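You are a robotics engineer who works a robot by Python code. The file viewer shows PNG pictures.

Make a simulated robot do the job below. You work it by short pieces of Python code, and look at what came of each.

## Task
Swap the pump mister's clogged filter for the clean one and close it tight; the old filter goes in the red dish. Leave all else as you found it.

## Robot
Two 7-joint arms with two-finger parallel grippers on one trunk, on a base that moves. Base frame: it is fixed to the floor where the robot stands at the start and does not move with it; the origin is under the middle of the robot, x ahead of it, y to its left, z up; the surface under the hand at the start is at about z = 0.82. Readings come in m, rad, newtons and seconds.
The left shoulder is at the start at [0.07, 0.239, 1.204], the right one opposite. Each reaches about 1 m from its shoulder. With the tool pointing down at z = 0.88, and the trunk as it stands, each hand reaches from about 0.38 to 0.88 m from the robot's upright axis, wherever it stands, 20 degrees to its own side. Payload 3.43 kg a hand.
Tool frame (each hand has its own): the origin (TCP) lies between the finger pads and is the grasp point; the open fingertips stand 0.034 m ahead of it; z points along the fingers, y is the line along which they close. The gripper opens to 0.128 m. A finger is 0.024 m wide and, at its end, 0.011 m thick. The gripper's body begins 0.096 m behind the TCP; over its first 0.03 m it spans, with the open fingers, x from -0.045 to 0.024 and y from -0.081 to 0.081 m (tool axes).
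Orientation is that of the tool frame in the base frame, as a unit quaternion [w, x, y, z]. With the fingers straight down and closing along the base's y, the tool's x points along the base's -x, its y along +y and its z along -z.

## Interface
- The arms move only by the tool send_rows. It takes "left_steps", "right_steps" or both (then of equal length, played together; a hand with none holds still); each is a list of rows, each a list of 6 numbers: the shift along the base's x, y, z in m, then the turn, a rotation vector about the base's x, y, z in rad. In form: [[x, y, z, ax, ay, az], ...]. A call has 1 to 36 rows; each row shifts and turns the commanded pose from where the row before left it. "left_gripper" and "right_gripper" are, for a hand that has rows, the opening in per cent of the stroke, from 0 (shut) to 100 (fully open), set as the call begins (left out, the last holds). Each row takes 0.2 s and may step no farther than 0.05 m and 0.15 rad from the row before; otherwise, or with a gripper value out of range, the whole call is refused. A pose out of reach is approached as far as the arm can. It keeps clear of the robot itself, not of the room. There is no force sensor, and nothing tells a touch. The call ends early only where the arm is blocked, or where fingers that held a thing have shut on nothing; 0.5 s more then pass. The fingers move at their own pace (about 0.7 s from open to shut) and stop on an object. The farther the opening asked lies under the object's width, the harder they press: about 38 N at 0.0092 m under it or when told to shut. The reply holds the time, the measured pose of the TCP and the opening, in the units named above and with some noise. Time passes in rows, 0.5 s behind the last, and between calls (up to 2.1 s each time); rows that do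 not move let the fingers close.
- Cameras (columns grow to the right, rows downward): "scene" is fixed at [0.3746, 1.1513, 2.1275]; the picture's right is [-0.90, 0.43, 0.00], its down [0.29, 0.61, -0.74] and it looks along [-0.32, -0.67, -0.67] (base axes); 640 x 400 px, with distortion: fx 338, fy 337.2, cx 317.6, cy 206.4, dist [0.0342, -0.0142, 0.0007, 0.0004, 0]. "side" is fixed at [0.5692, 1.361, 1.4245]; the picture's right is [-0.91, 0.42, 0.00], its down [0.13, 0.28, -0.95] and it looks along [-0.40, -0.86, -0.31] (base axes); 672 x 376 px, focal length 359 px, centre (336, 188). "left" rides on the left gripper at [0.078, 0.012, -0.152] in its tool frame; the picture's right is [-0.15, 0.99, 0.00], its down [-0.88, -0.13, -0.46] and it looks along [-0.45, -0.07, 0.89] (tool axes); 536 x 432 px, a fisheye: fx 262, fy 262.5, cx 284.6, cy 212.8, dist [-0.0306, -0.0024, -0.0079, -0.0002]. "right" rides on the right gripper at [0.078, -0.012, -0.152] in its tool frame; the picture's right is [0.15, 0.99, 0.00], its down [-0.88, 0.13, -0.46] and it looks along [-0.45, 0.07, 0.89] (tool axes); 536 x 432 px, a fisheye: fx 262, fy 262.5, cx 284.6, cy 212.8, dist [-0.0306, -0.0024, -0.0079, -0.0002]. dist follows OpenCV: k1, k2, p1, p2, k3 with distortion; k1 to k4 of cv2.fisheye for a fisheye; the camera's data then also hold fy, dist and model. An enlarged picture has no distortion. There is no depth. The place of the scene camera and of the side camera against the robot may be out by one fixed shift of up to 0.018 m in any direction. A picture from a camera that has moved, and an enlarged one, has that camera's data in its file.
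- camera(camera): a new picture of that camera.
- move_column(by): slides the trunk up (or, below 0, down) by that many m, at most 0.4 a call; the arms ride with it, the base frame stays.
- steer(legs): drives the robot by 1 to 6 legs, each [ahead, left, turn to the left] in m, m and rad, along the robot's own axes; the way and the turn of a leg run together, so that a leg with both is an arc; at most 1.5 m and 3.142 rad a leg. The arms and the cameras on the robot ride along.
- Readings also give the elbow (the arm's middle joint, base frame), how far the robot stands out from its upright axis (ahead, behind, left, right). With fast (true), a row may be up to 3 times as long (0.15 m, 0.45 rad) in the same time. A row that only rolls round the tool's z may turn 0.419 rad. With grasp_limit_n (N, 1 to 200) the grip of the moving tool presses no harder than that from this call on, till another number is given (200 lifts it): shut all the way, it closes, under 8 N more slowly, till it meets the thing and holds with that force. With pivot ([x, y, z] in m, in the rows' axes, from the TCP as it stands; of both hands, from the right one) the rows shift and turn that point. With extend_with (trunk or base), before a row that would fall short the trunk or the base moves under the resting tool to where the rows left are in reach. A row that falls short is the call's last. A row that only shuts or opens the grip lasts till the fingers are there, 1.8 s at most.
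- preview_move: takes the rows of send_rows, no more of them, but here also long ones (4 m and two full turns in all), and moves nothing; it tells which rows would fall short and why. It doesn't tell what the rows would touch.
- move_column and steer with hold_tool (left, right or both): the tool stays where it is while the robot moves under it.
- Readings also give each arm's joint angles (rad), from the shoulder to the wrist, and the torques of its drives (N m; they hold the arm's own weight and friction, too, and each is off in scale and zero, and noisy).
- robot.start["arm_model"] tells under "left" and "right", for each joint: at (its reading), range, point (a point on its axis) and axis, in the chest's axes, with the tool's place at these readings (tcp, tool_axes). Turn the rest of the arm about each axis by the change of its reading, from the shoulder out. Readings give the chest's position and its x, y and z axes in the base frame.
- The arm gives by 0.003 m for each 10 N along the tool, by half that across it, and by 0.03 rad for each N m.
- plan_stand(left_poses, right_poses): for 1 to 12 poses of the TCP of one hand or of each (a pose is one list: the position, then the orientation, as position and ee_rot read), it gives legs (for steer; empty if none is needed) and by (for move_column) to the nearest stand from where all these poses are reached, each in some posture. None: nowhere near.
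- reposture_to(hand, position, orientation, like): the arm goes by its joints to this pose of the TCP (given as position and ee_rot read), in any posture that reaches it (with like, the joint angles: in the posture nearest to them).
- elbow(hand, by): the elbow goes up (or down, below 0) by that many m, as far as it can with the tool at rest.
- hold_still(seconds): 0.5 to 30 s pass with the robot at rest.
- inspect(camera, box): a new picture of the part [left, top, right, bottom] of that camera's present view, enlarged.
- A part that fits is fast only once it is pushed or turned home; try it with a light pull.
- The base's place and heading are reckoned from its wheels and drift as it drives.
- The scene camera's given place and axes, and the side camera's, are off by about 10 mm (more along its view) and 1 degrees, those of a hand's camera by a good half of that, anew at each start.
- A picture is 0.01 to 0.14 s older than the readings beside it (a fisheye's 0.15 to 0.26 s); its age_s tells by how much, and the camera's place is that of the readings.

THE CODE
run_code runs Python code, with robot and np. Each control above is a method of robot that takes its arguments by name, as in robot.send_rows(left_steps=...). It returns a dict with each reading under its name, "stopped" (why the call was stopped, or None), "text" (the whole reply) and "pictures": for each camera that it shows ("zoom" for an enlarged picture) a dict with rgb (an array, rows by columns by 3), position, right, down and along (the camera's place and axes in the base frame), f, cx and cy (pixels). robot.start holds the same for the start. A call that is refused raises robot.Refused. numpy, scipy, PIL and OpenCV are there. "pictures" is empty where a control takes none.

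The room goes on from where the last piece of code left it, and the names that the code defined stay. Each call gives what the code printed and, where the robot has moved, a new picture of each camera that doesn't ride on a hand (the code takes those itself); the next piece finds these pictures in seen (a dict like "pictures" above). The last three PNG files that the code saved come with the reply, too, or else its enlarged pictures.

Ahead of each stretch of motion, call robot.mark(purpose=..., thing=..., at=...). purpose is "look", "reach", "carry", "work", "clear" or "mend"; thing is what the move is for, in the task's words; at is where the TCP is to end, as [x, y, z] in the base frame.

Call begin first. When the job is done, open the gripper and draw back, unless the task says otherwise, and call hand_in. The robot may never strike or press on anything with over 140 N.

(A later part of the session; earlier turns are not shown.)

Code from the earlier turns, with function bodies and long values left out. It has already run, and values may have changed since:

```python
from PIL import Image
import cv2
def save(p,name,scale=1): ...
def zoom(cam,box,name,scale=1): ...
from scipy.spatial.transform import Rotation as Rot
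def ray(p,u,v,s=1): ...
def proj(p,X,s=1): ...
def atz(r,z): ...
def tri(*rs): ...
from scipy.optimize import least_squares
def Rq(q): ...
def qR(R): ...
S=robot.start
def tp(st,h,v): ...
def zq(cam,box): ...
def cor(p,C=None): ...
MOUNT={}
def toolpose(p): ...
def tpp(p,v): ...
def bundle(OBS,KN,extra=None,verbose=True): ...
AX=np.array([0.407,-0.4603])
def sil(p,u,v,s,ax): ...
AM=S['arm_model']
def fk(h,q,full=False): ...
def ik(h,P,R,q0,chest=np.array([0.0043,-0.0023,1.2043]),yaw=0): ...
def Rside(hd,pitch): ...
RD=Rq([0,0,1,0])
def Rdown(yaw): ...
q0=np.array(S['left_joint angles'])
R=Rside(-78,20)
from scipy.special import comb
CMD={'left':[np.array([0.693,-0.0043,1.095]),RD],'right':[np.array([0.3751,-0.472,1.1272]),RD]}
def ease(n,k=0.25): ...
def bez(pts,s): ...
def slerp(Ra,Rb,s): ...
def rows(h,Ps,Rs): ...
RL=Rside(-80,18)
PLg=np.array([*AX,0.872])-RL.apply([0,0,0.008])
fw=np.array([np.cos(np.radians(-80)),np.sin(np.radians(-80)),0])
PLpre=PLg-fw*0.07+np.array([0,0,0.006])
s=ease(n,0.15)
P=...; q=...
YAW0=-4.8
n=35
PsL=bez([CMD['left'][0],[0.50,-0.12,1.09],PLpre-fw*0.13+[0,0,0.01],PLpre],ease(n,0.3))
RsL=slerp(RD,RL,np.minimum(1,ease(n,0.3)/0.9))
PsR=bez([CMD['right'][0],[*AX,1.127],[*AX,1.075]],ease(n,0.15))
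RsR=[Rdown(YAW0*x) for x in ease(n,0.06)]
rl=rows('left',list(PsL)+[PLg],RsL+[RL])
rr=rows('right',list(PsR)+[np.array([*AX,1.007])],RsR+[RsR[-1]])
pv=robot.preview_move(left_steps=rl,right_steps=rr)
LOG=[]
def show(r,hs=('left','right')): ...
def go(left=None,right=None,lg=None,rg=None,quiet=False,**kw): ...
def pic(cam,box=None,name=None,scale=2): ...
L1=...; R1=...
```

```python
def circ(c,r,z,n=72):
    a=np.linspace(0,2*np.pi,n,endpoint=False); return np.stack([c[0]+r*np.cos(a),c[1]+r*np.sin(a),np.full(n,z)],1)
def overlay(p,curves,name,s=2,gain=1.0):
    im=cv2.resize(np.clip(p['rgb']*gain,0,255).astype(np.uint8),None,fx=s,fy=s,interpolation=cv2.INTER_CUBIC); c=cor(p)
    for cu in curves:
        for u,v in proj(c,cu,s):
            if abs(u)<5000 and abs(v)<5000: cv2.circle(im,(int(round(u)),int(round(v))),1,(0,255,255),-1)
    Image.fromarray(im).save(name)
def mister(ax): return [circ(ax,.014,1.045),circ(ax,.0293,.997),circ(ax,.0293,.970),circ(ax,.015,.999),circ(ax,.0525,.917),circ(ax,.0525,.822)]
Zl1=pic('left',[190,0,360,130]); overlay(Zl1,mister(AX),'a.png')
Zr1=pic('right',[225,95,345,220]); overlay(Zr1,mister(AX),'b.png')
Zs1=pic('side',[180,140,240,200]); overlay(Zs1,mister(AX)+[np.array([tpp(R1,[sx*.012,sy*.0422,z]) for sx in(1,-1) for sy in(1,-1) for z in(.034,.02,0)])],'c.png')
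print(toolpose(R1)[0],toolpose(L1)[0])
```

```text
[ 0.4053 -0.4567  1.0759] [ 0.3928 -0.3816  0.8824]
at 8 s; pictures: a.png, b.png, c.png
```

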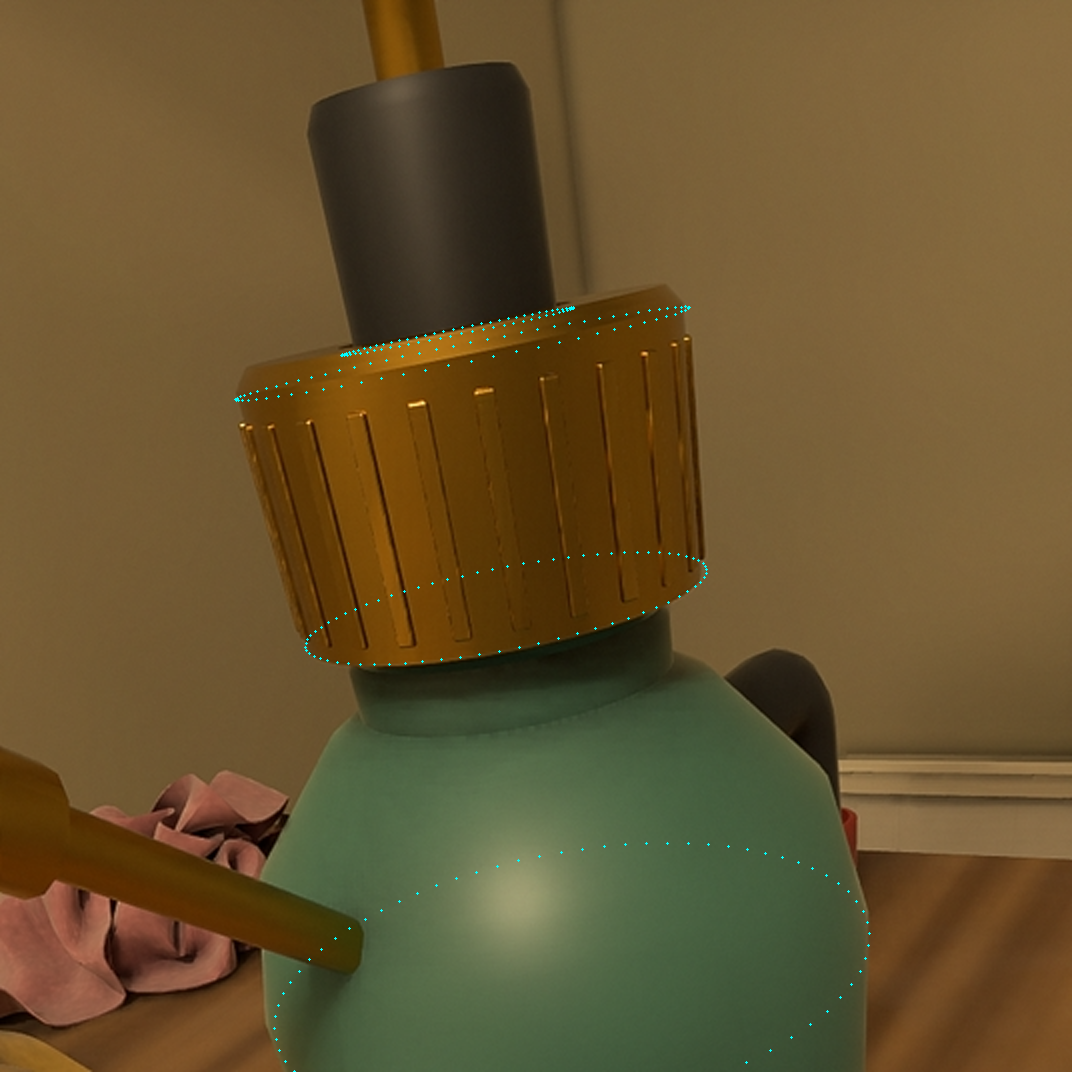

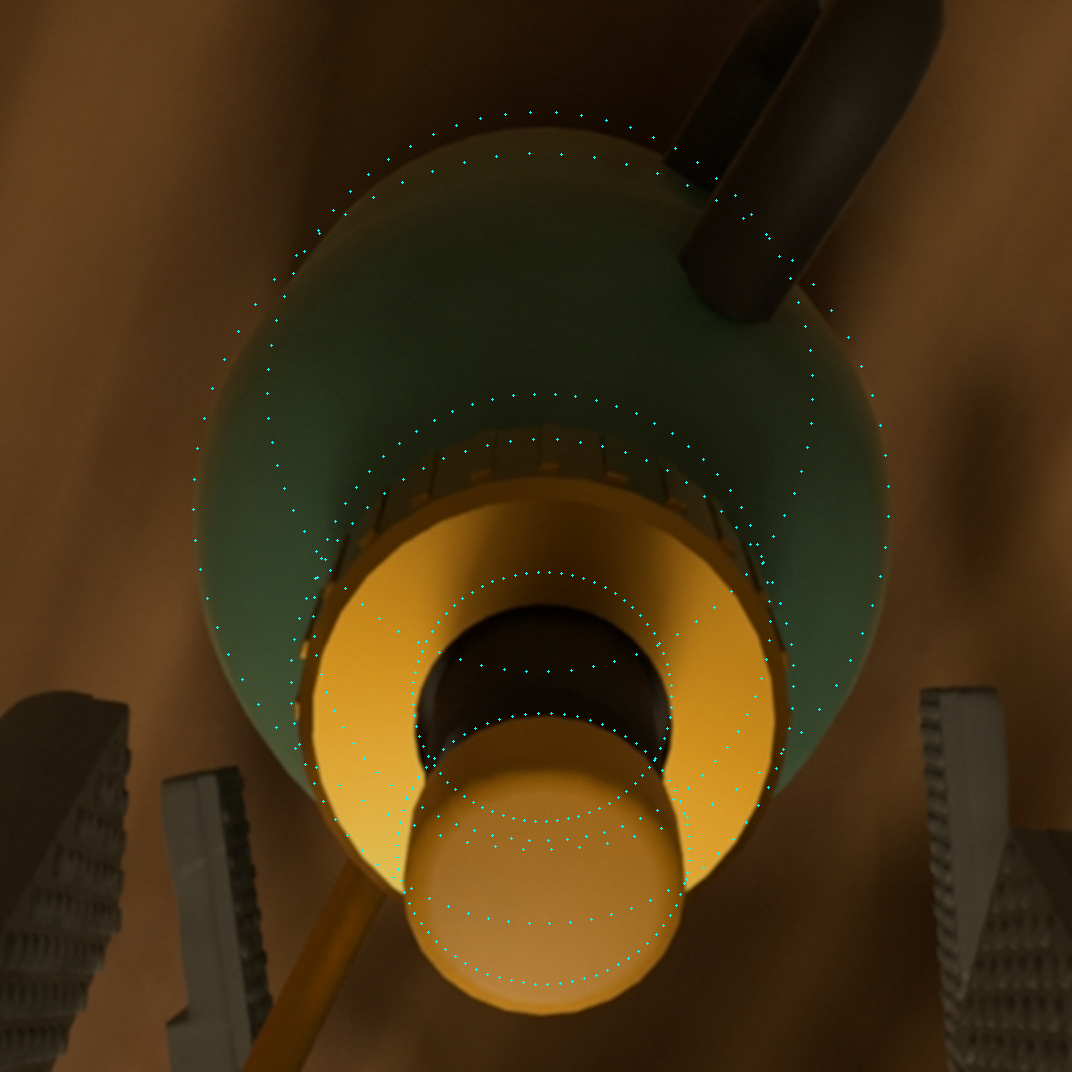

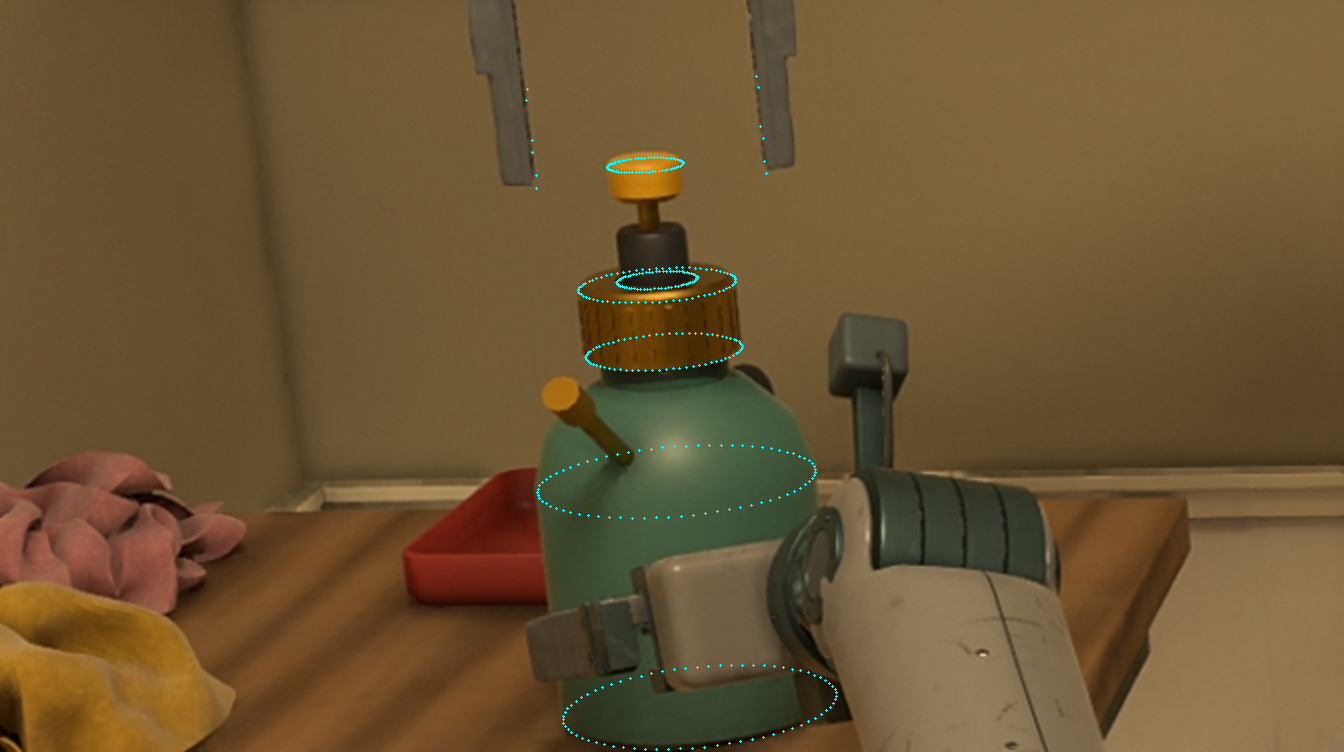

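```python
for p in (R1,Zr1,L1,Zl1): print(p['position'],p['along'],p['age_s'])
for i in range(3):
    r=robot.camera(camera='right'); print(r['pictures']['right']['position'],r['text'],[k for k in r])
st=LOG[-1]
for h,Z in (('right',R1),('left',L1)):
    Ri=Rq(st[h+'_ee_rot']).inv()
    print(Ri.apply(Z['position']-st[h+'_position']),Ri.apply(Z['right']),Ri.apply(Z['down']),Ri.apply(Z['along']))
def fkw(st,h):
    P,T=fk(h,st[h+'_joint angles']); A=np.array(st['chest axes']).T; return A@P+st['chest position']
for st in (S,LOG[-1]):
    for h in ('left','right'): print(h,fkw(st,h),st[h+'_position'])
```

```text
[ 0.4106 -0.5359  1.2276] [-0.0291  0.4581 -0.8885] 0.225
[ 0.4106 -0.5359  1.2276] [-0.0291  0.4581 -0.8885] 0.225
[ 0.3602 -0.2648  1.0034] [ 0.1888 -0.6859 -0.7029] 0.197
[ 0.3602 -0.2648  1.0034] [ 0.1888 -0.6859 -0.7029] 0.197
[ 0.4106 -0.5359  1.2276] taken ['stopped', 'text', 'taken', 'pictures']
[ 0.4106 -0.5359  1.2276] taken ['stopped', 'text', 'taken', 'pictures']
[ 0.4106 -0.5359  1.2276] taken ['stopped', 'text', 'taken', 'pictures']
[ 0.0756 -0.0105 -0.1525] [0.1444 0.9895 0.0013] [-0.8812  0.1293 -0.4549] [-0.4503  0.0645  0.8906]
[ 0.078   0.0108 -0.153 ] [-0.1468  0.9892 -0.0008] [-0.8818 -0.1312 -0.4532] [-0.4484 -0.0659  0.8915]
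left [ 0.6886 -0.0014  1.0974] [0.6934, -0.0042, 1.0951]
right [ 0.37   -0.4697  1.1301] [0.3751, -0.4722, 1.1263]
left [ 0.3895 -0.3815  0.8838] [0.3921, -0.3823, 0.8818]
right [ 0.4013 -0.4569  1.0794] [0.406, -0.459, 1.0755]
at 8 s; pictures: none, as the robot has not moved
```

```python
RL2=Rside(-80,12); PLg=np.array([AX[0]+0.0004,AX[1],0.890])-RL2.apply([0,0,0.008])
n=9; s=ease(n,0.3)
PsL=bez([CMD['left'][0],PLg],s); RsL=slerp(RL,RL2,s)
RA=np.array([AX[0]+0.0012,AX[1]])
PsR=bez([CMD['right'][0],[*RA,1.0065]],s); RsR=[Rdown(YAW0-0.3*x) for x in s]
pv=robot.preview_move(left_steps=rows('left',PsL,RsL),right_steps=rows('right',PsR,RsR)); print(pv['text'])
if 'every row is in reach' in pv:
    robot.mark(purpose='reach',thing='pump mister',at=[float(x) for x in PLg])
    r=go(left=(PsL,RsL),right=(PsR,RsR)); YAW=YAW0-0.3
    if not r['stopped']:
        r=go(left=([PLg],[RL2]),lg=0)
L2=pic('left',None,'a.png'); Zr2=pic('right',[205,120,365,280],'b.png'); Zs2=pic('side',[180,140,240,200],'c.png')
```

```text
every row is in reach
t 10.6 stopped None chest [0.0033, -0.0024, 1.2033]
  left [ 0.4036 -0.4515  0.8931] err mm [-2.4  1.1  1.4] rot [ 0.006  0.    -0.001] open 0.128 
    q [0.661, -0.234, -1.374, 1.513, -2.77, 0.487, 0.25] tau [17.05, -11.52, 5.15, 5.81, -0.47, -0.75, -0.41] elb [0.3286, 0.1063, 0.8849]
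  right [ 0.405  -0.4584  1.0071] err mm [-3.2  1.9  0.6] rot [-0.003  0.001  0.003] open 0.0844 
    q [1.21, 1.475, -1.049, 2.246, -1.499, 1.719, 2.724] tau [9.78, 7.15, 8.59, -0.18, -0.05, -0.08, 0.08] elb [0.1416, -0.6617, 1.1947]
t 11.5 stopped None chest [0.003, -0.0023, 1.2033]
  left [ 0.4041 -0.4513  0.8933] err mm [-1.9  1.3  1.6] rot [ 0.003  0.001 -0.004] open 0.1054 
    q [0.661, -0.232, -1.374, 1.511, -2.766, 0.48, 0.248] tau [14.91, -9.42, 5.55, 5.16, -0.69, -0.62, -0.32] elb [0.3286, 0.1063, 0.8849]
  right [ 0.4047 -0.4585  1.0072] err mm [-3.5  1.8  0.7] rot [ 0.    -0.     0.003] open 0.0844 
    q [1.21, 1.475, -1.049, 2.246, -1.499, 1.717, 2.723] tau [10.58, 6.33, 8.55, -0.44, -0.01, 0.05, 0.06] elb [0.1404, -0.6637, 1.193]
at 12 s; pictures: scene, side, a.png, b.png, c.png
```

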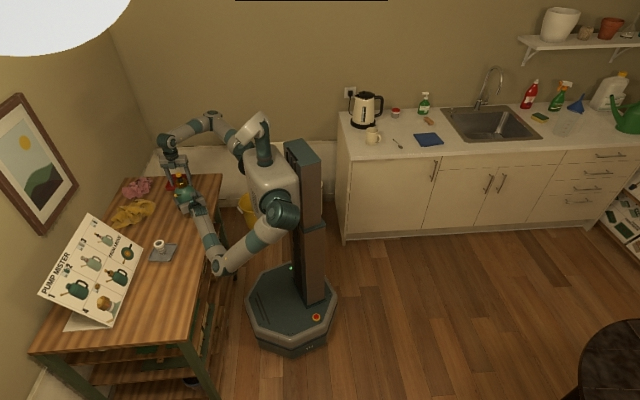

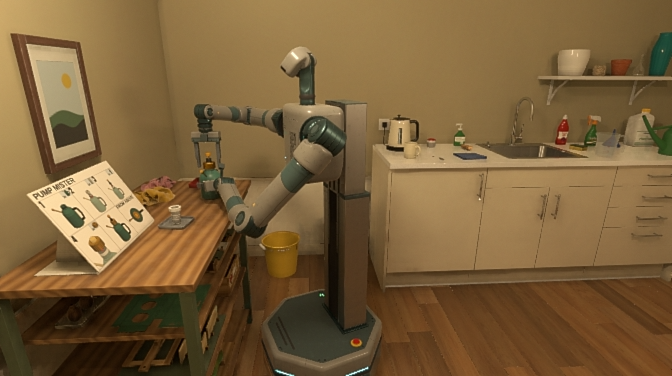

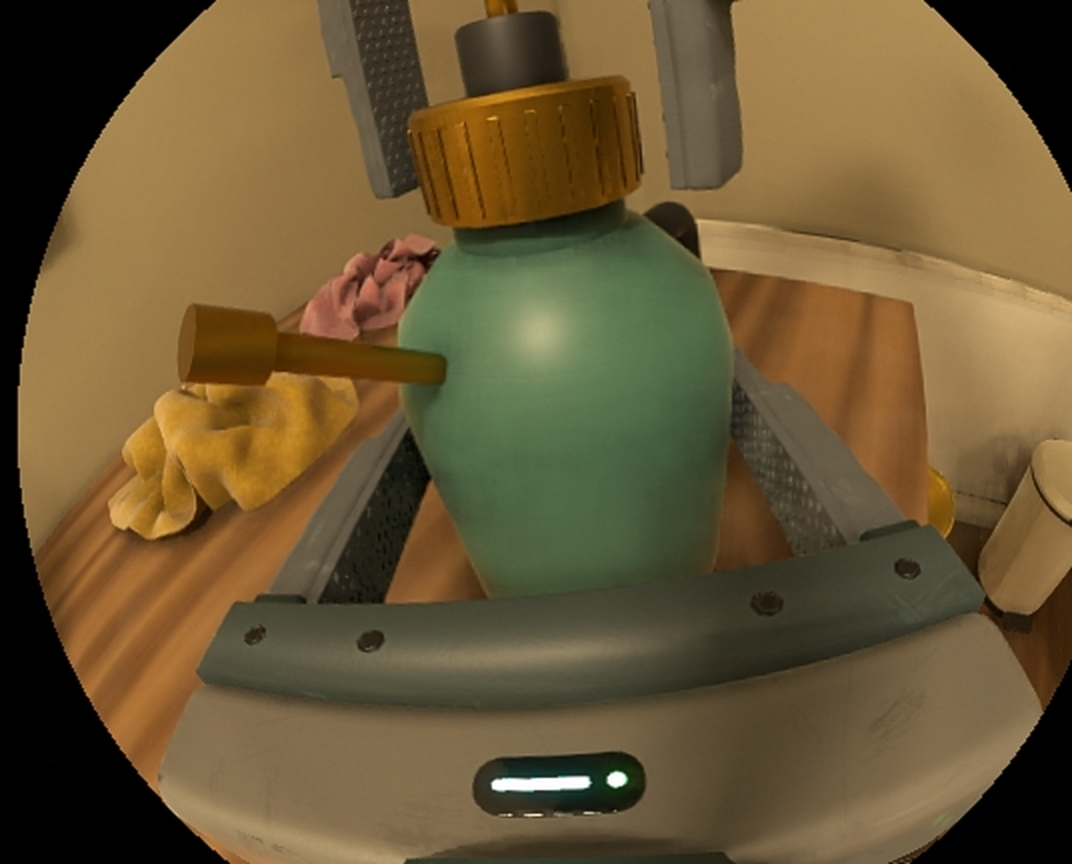

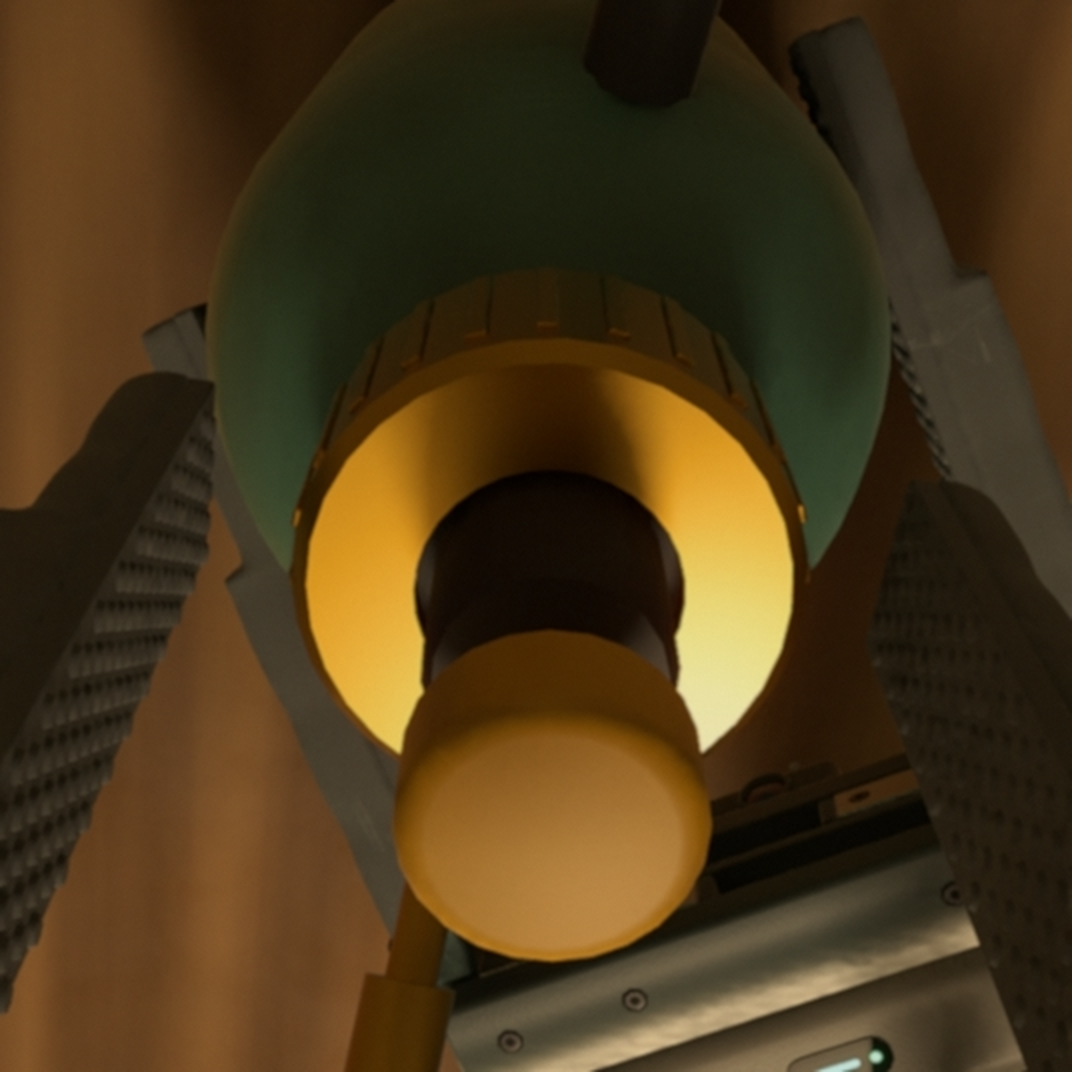

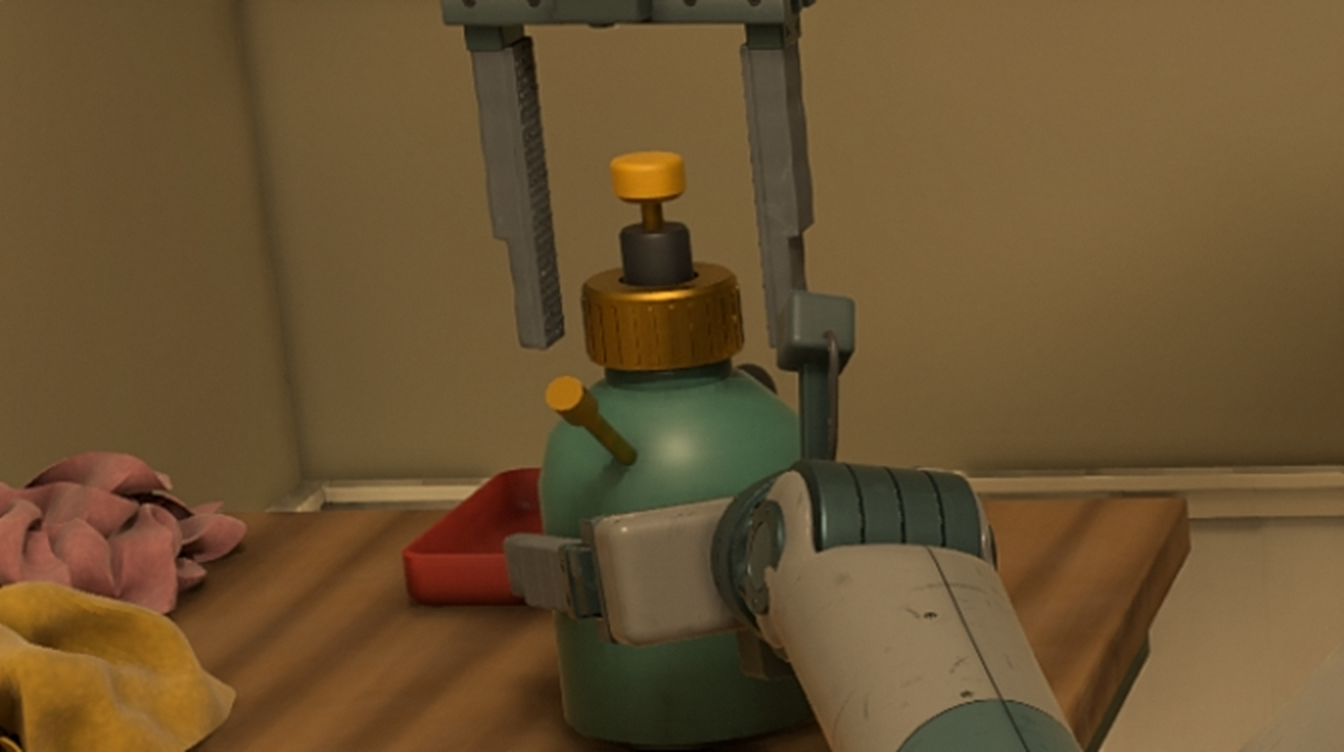

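```python
def intool(p):
    t,M=MOUNT[p['cam']]; q=dict(p); q['position']=t; q['right'],q['down'],q['along']=M.T; return q
def fitcirc(p,pts,z,s=2):
    c=cor(p); X=np.array([atz(ray(c,u,v,s),z) for u,v in pts])[:,:2]
    A=np.c_[2*X,np.ones(len(X))]; b=(X**2).sum(1); k=np.linalg.lstsq(A,b,rcond=None)[0]; r=np.sqrt(k[2]+k[:2]@k[:2])
    return k[:2],round(r,4),round(np.abs(np.linalg.norm(X-k[:2],axis=1)-r).max(),4)
T=intool(Zr2)
for z in (0.0065,0.0075,0.0085):
    print(z,fitcirc(T,[(307,580),(794,580),(550,364),(402,752),(703,752)],z),fitcirc(T,[(415,590),(685,590),(550,470)],z),fitcirc(T,[(394,820),(712,820),(553,961)],z-0.0455))
# left camera: collar against right fingers
Zl2=pic('left',[150,0,390,140]); 
P,R=np.array(LOG[-1]['right_position']),CMD['right'][1]
def fing(P,R,op): return np.array([P+R.apply([sx*.0115,sy*op/2,z]) for sx in(1,-1) for sy in(1,-1) for z in np.linspace(0,.034,12)])
AX2=np.array([0.4056,-0.4595])
overlay(Zl2,mister(AX2)+[fing(P,R,0.0844)],'a.png'); print(toolpose(Zl2)[0],toolpose(Zr2)[0])
```

```text
0.0065 (array([ 0.0024, -0.0008]), np.float64(0.0262), np.float64(0.0002)) (array([ 0.0024, -0.001 ]), np.float64(0.0146), np.float64(0.0)) (array([ 0.0024, -0.001 ]), np.float64(0.0132), np.float64(0.0))
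0.0075 (array([ 0.002 , -0.0008]), np.float64(0.0264), np.float64(0.0002)) (array([ 0.0019, -0.0009]), np.float64(0.0147), np.float64(0.0)) (array([ 0.0017, -0.0009]), np.float64(0.0134), np.float64(0.0))
0.0085 (array([ 0.0015, -0.0007]), np.float64(0.0265), np.float64(0.0002)) (array([ 0.0015, -0.0008]), np.float64(0.0148), np.float64(0.0)) (array([ 0.0011, -0.0007]), np.float64(0.0135), np.float64(0.0))
[ 0.4037 -0.4506  0.8921] [ 0.4055 -0.4573  1.0096]
at 12 s; pictures: a.png
```

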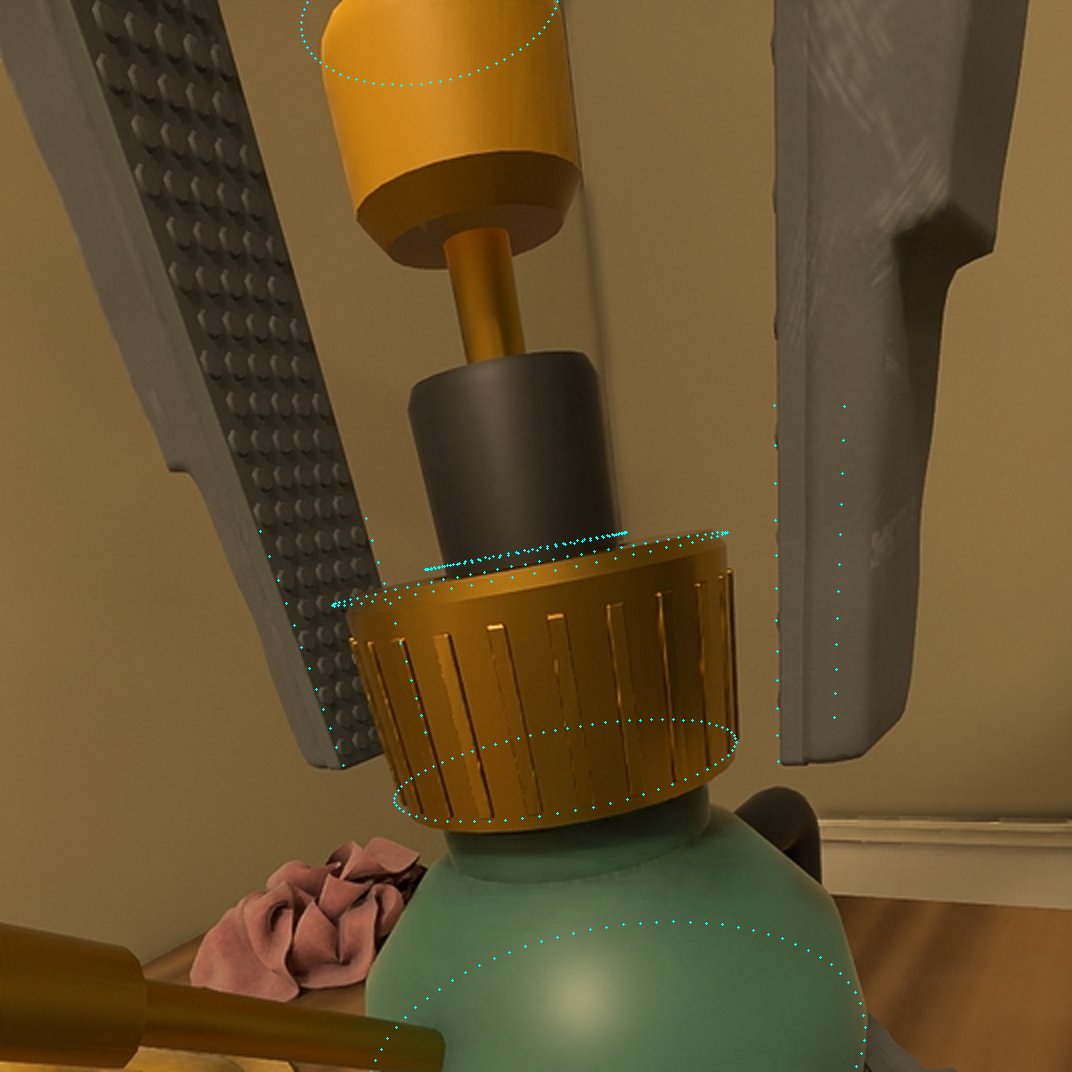

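```python
def rebase(h='right'): CMD[h][0]=np.array(LOG[-1][h+'_position'],float)
def rmove(d=(0,0,0),dyaw=0,n=None,k=0.25,**kw):
    global YAW
    d=np.array(d,float)
    if n is None: n=max(1,int(np.ceil(max(np.linalg.norm(d)/0.015,abs(dyaw)/0.145)/(1-k))))
    s=ease(n,k); P0,R0_=CMD['right']
    r=go(right=([P0+d*x for x in s],[Rot.from_euler('z',dyaw*x)*R0_ for x in s]),**kw); YAW+=dyaw
    return r
rebase(); rebase('left')
robot.mark(purpose='reach',thing="pump mister's collar",at=[0.4049,-0.460,1.0065])
rmove((0.0002,-0.0015,-0.0007),n=1,rg=56,quiet=True)
rmove(n=1,rg=0)
BOXL=[150,0,390,140]
Zl3=pic('left',BOXL,'a.png'); 
robot.mark(purpose='work',thing="pump mister's collar",at=[0.4049,-0.460,1.01])
rmove((0,0,0.0006),1.2,n=10,k=0.15)
Zl4=pic('left',BOXL,'b.png'); Zr4=pic('right',[205,120,365,280],'c.png')
```

```text
t 13.4 stopped None chest [0.0032, -0.0019, 1.2034]
  left [ 0.4036 -0.4513  0.8927] err mm [-0.5  0.  -0.6] rot [ 0.004  0.004 -0.004] open 0.1054 
    q [0.66, -0.234, -1.374, 1.51, -2.768, 0.48, 0.248] tau [14.2, -9.6, 3.42, 5.2, -0.22, -0.73, -0.58] elb [0.3265, 0.1093, 0.8857]
  right [ 0.4059 -0.4604  1.0077] err mm [ 1.  -0.4  1.2] rot [0.002 0.004 0.003] open 0.0578 
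    q [1.206, 1.478, -1.049, 2.239, -1.497, 1.716, 2.714] tau [10.04, 7.7, 8.87, -1.31, -0.46, -0.11, 0.0] elb [0.1404, -0.6637, 1.193]
t 15.8 stopped None chest [0.0031, -0.0021, 1.203]
  left [ 0.4033 -0.4516  0.8927] err mm [-0.8 -0.3 -0.6] rot [ 0.004  0.003 -0.   ] open 0.1054 
    q [0.654, -0.236, -1.37, 1.513, -2.784, 0.487, 0.257] tau [13.29, -11.27, 1.99, 4.66, -0.39, -0.68, -0.4] elb [0.3217, 0.1084, 0.8822]
  right [ 0.4061 -0.4605  1.0082] err mm [ 1.2 -0.5  1.1] rot [-0.     0.004 -0.004] open 0.0578 
    q [1.264, 1.477, -1.107, 2.239, -1.497, 1.716, 1.525] tau [10.24, 4.87, 8.95, -1.09, -0.32, -0.56, -0.01] elb [0.1417, -0.6619, 1.1962]
at 16 s; pictures: scene, side, a.png, b.png, c.png
```

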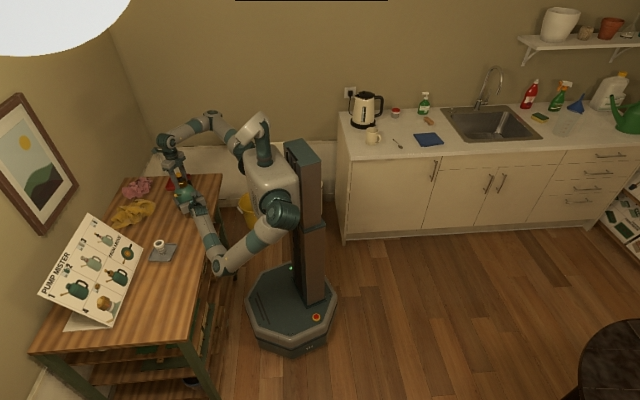

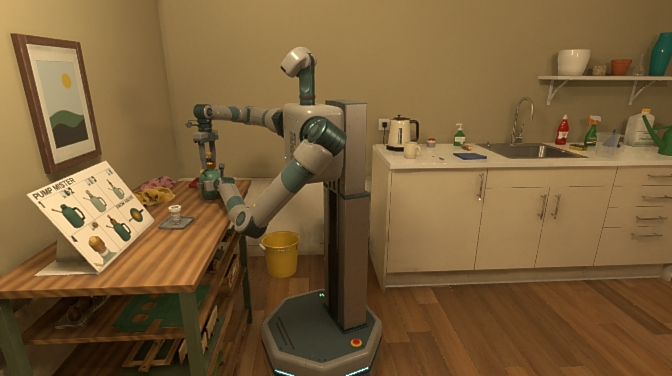

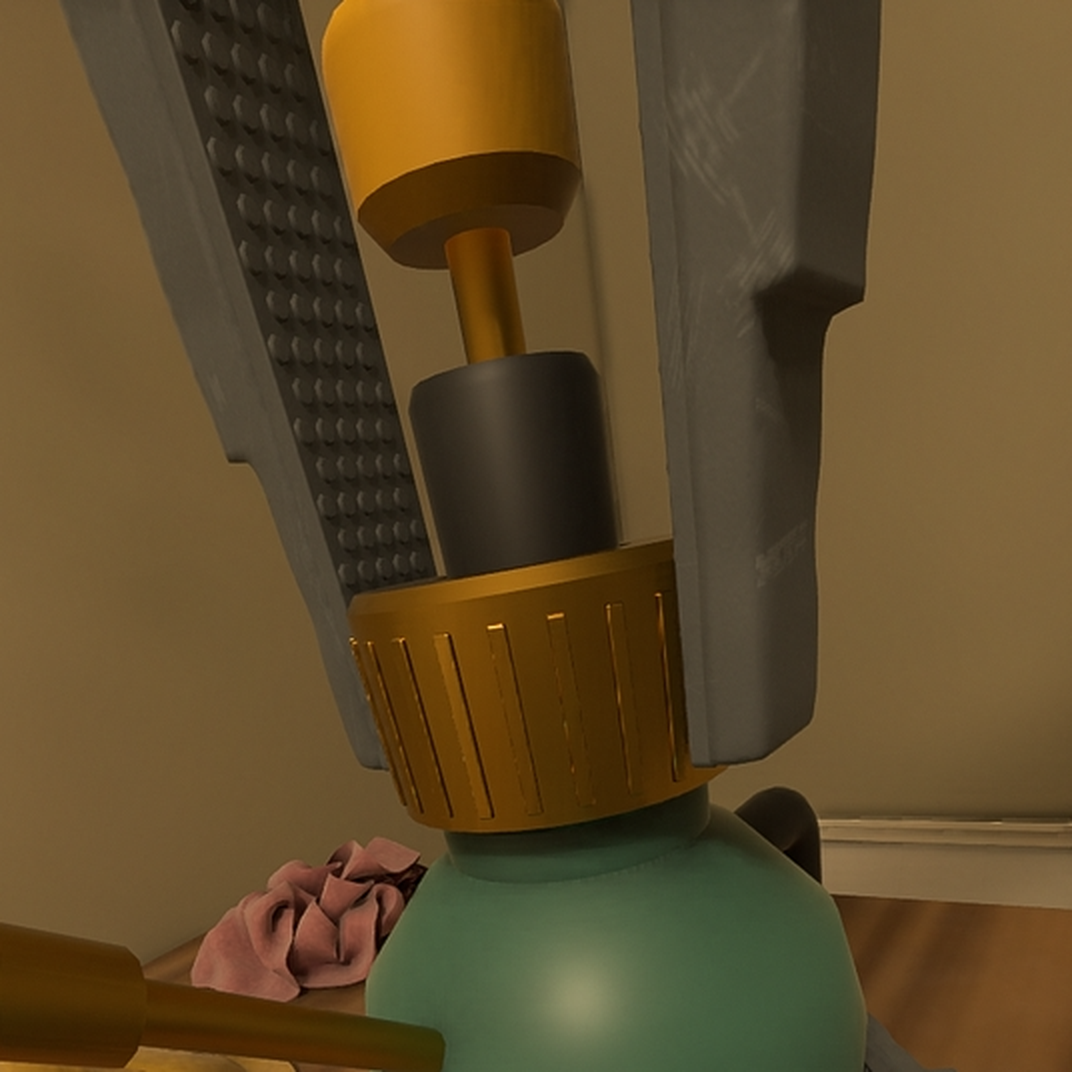

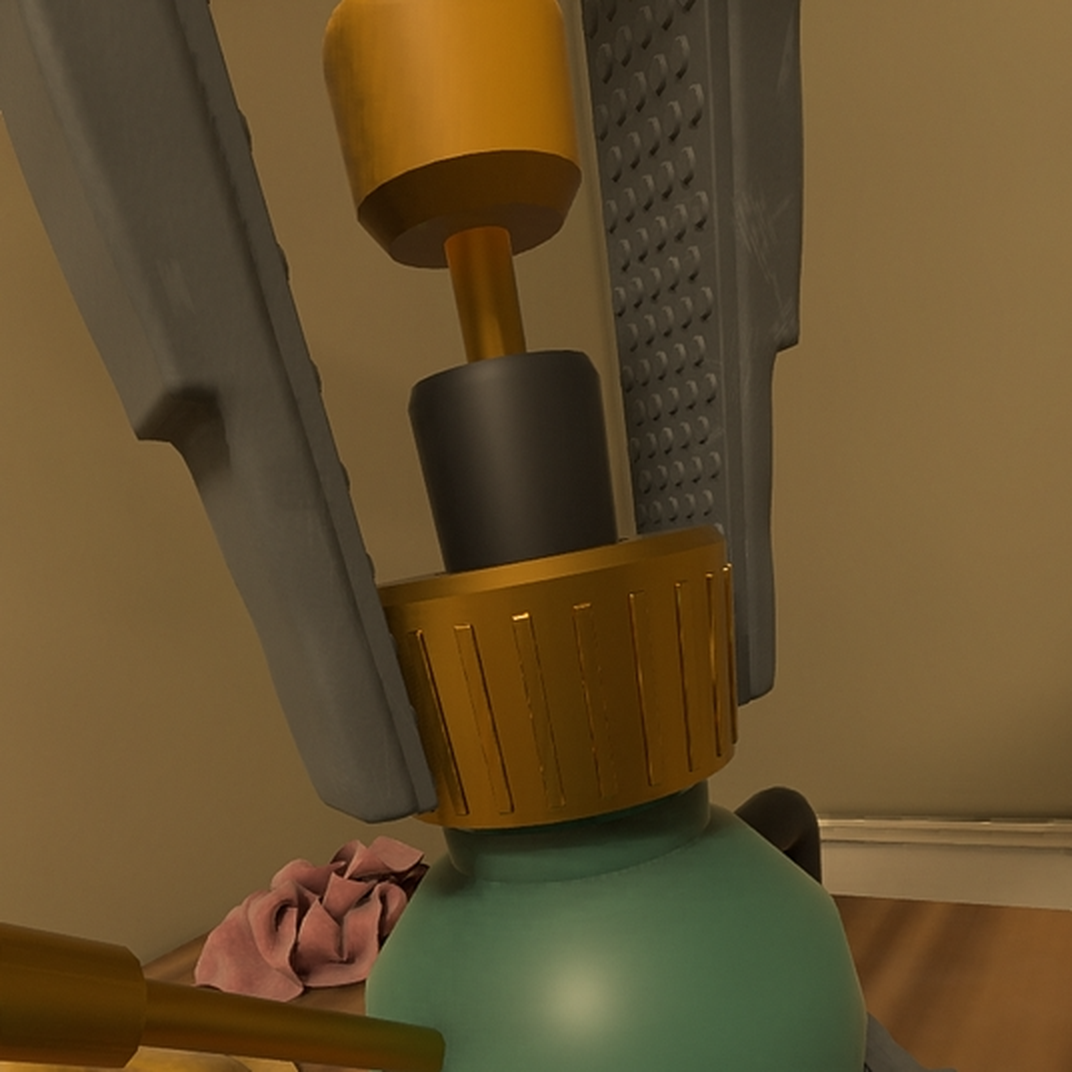

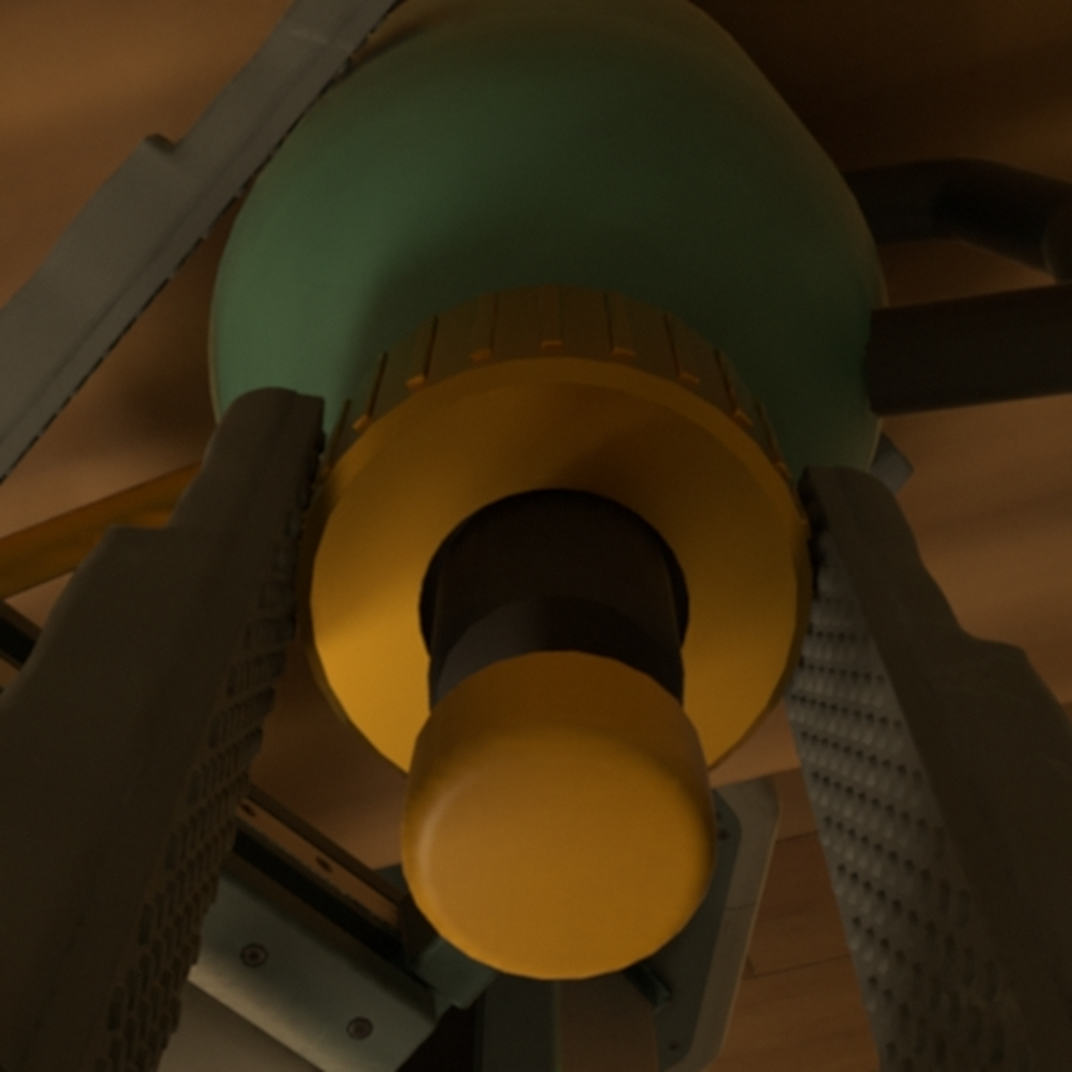

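```python
r=rmove((0,0,0.0034),4.35,n=33,k=0.08)
Zl5=pic('left',BOXL,'a.png'); Zr5=pic('right',[205,120,365,280],'b.png')
```

```text
t 22.8 stopped None chest [0.0031, -0.0024, 1.2036]
  left [ 0.4042 -0.4521  0.8929] err mm [ 0.1 -0.8 -0.4] rot [0.003 0.003 0.002] open 0.1054 
    q [0.648, -0.236, -1.365, 1.513, -2.775, 0.487, 0.239] tau [14.2, -9.85, 1.95, 5.96, -0.11, -0.6, -0.16] elb [0.3227, 0.108, 0.884]
  right [ 0.4045 -0.4604  1.0107] err mm [-0.4 -0.4  0.2] rot [ 0.002 -0.002  0.004] open 0.0578 
    q [1.19, 1.478, -1.023, 2.241, -1.494, 1.721, -2.836] tau [11.14, 6.45, 9.85, -1.24, -0.26, -0.62, 0.01] elb [0.1374, -0.664, 1.1942]
at 23 s; pictures: scene, side, a.png, b.png
```

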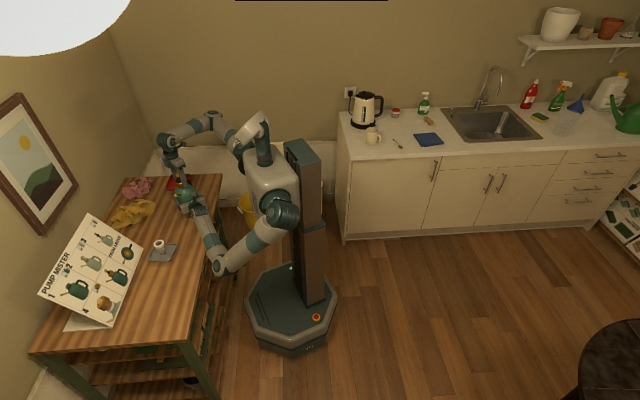

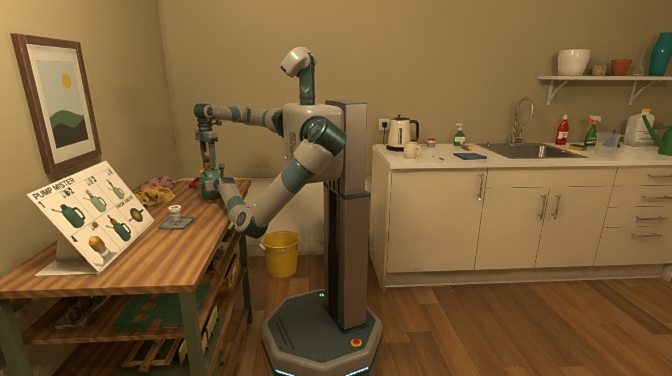

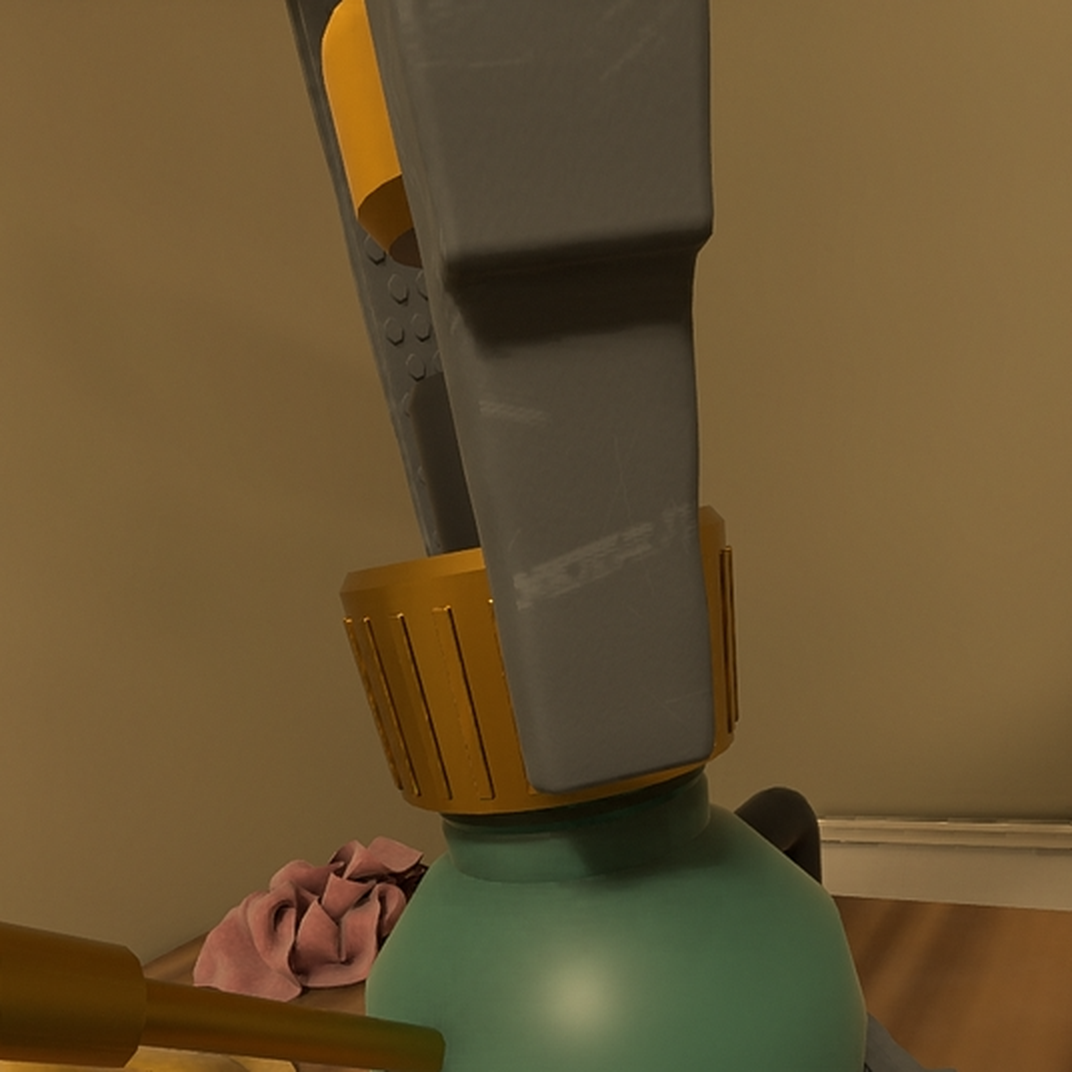

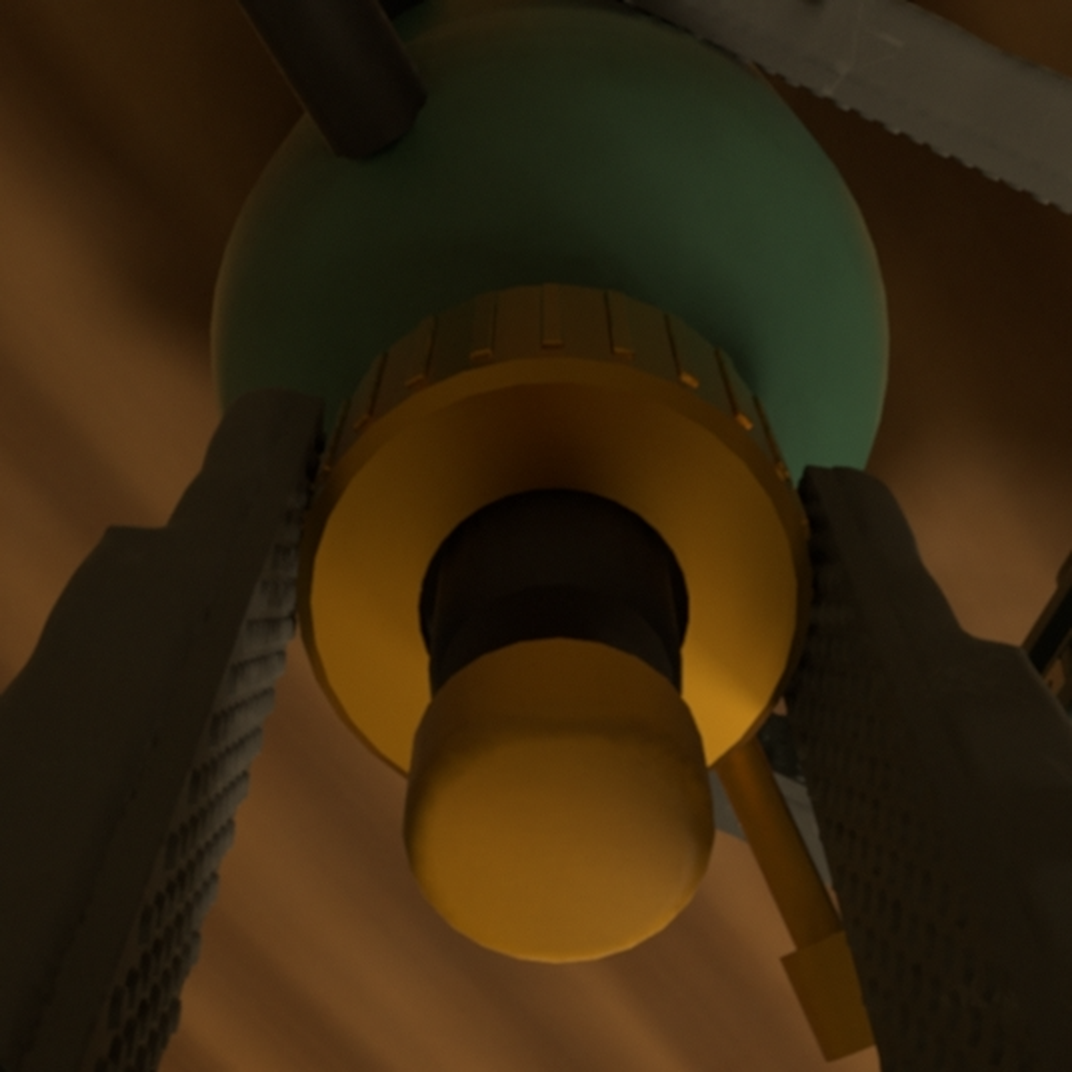

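```python
REFL={k:Zl2[k] for k in ('position','right','down','along')}
def fixl(p): q=dict(p); q.update(REFL); return q
AXL=np.array([0.4046,-0.4595])
print(sil(fixl(Zl3),353,640,2,AXL),sil(fixl(Zl3),730,570,2,AXL),sil(fixl(Zl4),728,566,2,AXL),sil(fixl(Zl5),347,620,2,AXL),sil(fixl(Zl5),729,548,2,AXL))
r=rmove((0,0,0.002),n=2,k=0)
Zl6=pic('left',BOXL,'a.png')
```

```text
(0.0288, 0.9926) (0.0285, 0.9926) (0.0283, 0.9931) (0.0287, 0.995) (0.0285, 0.9952)
t 23.4 stopped None chest [0.0034, -0.0026, 1.2035]
  left [ 0.4042 -0.4521  0.893 ] err mm [ 0.1 -0.8 -0.3] rot [0.004 0.005 0.002] open 0.1054 
    q [0.648, -0.236, -1.363, 1.513, -2.775, 0.489, 0.241] tau [13.85, -9.46, 2.18, 5.16, 0.07, -0.37, -0.44] elb [0.3227, 0.108, 0.884]
  right [ 0.4047 -0.4605  1.0107] err mm [-0.2 -0.5 -1.8] rot [0.006 0.001 0.004] open 0.0578 
    q [1.19, 1.478, -1.023, 2.241, -1.492, 1.723, -2.836] tau [13.18, 6.66, 11.24, -1.22, -0.15, -0.34, 0.08] elb [0.1374, -0.664, 1.1942]
at 23 s; pictures: scene, side, a.png
```

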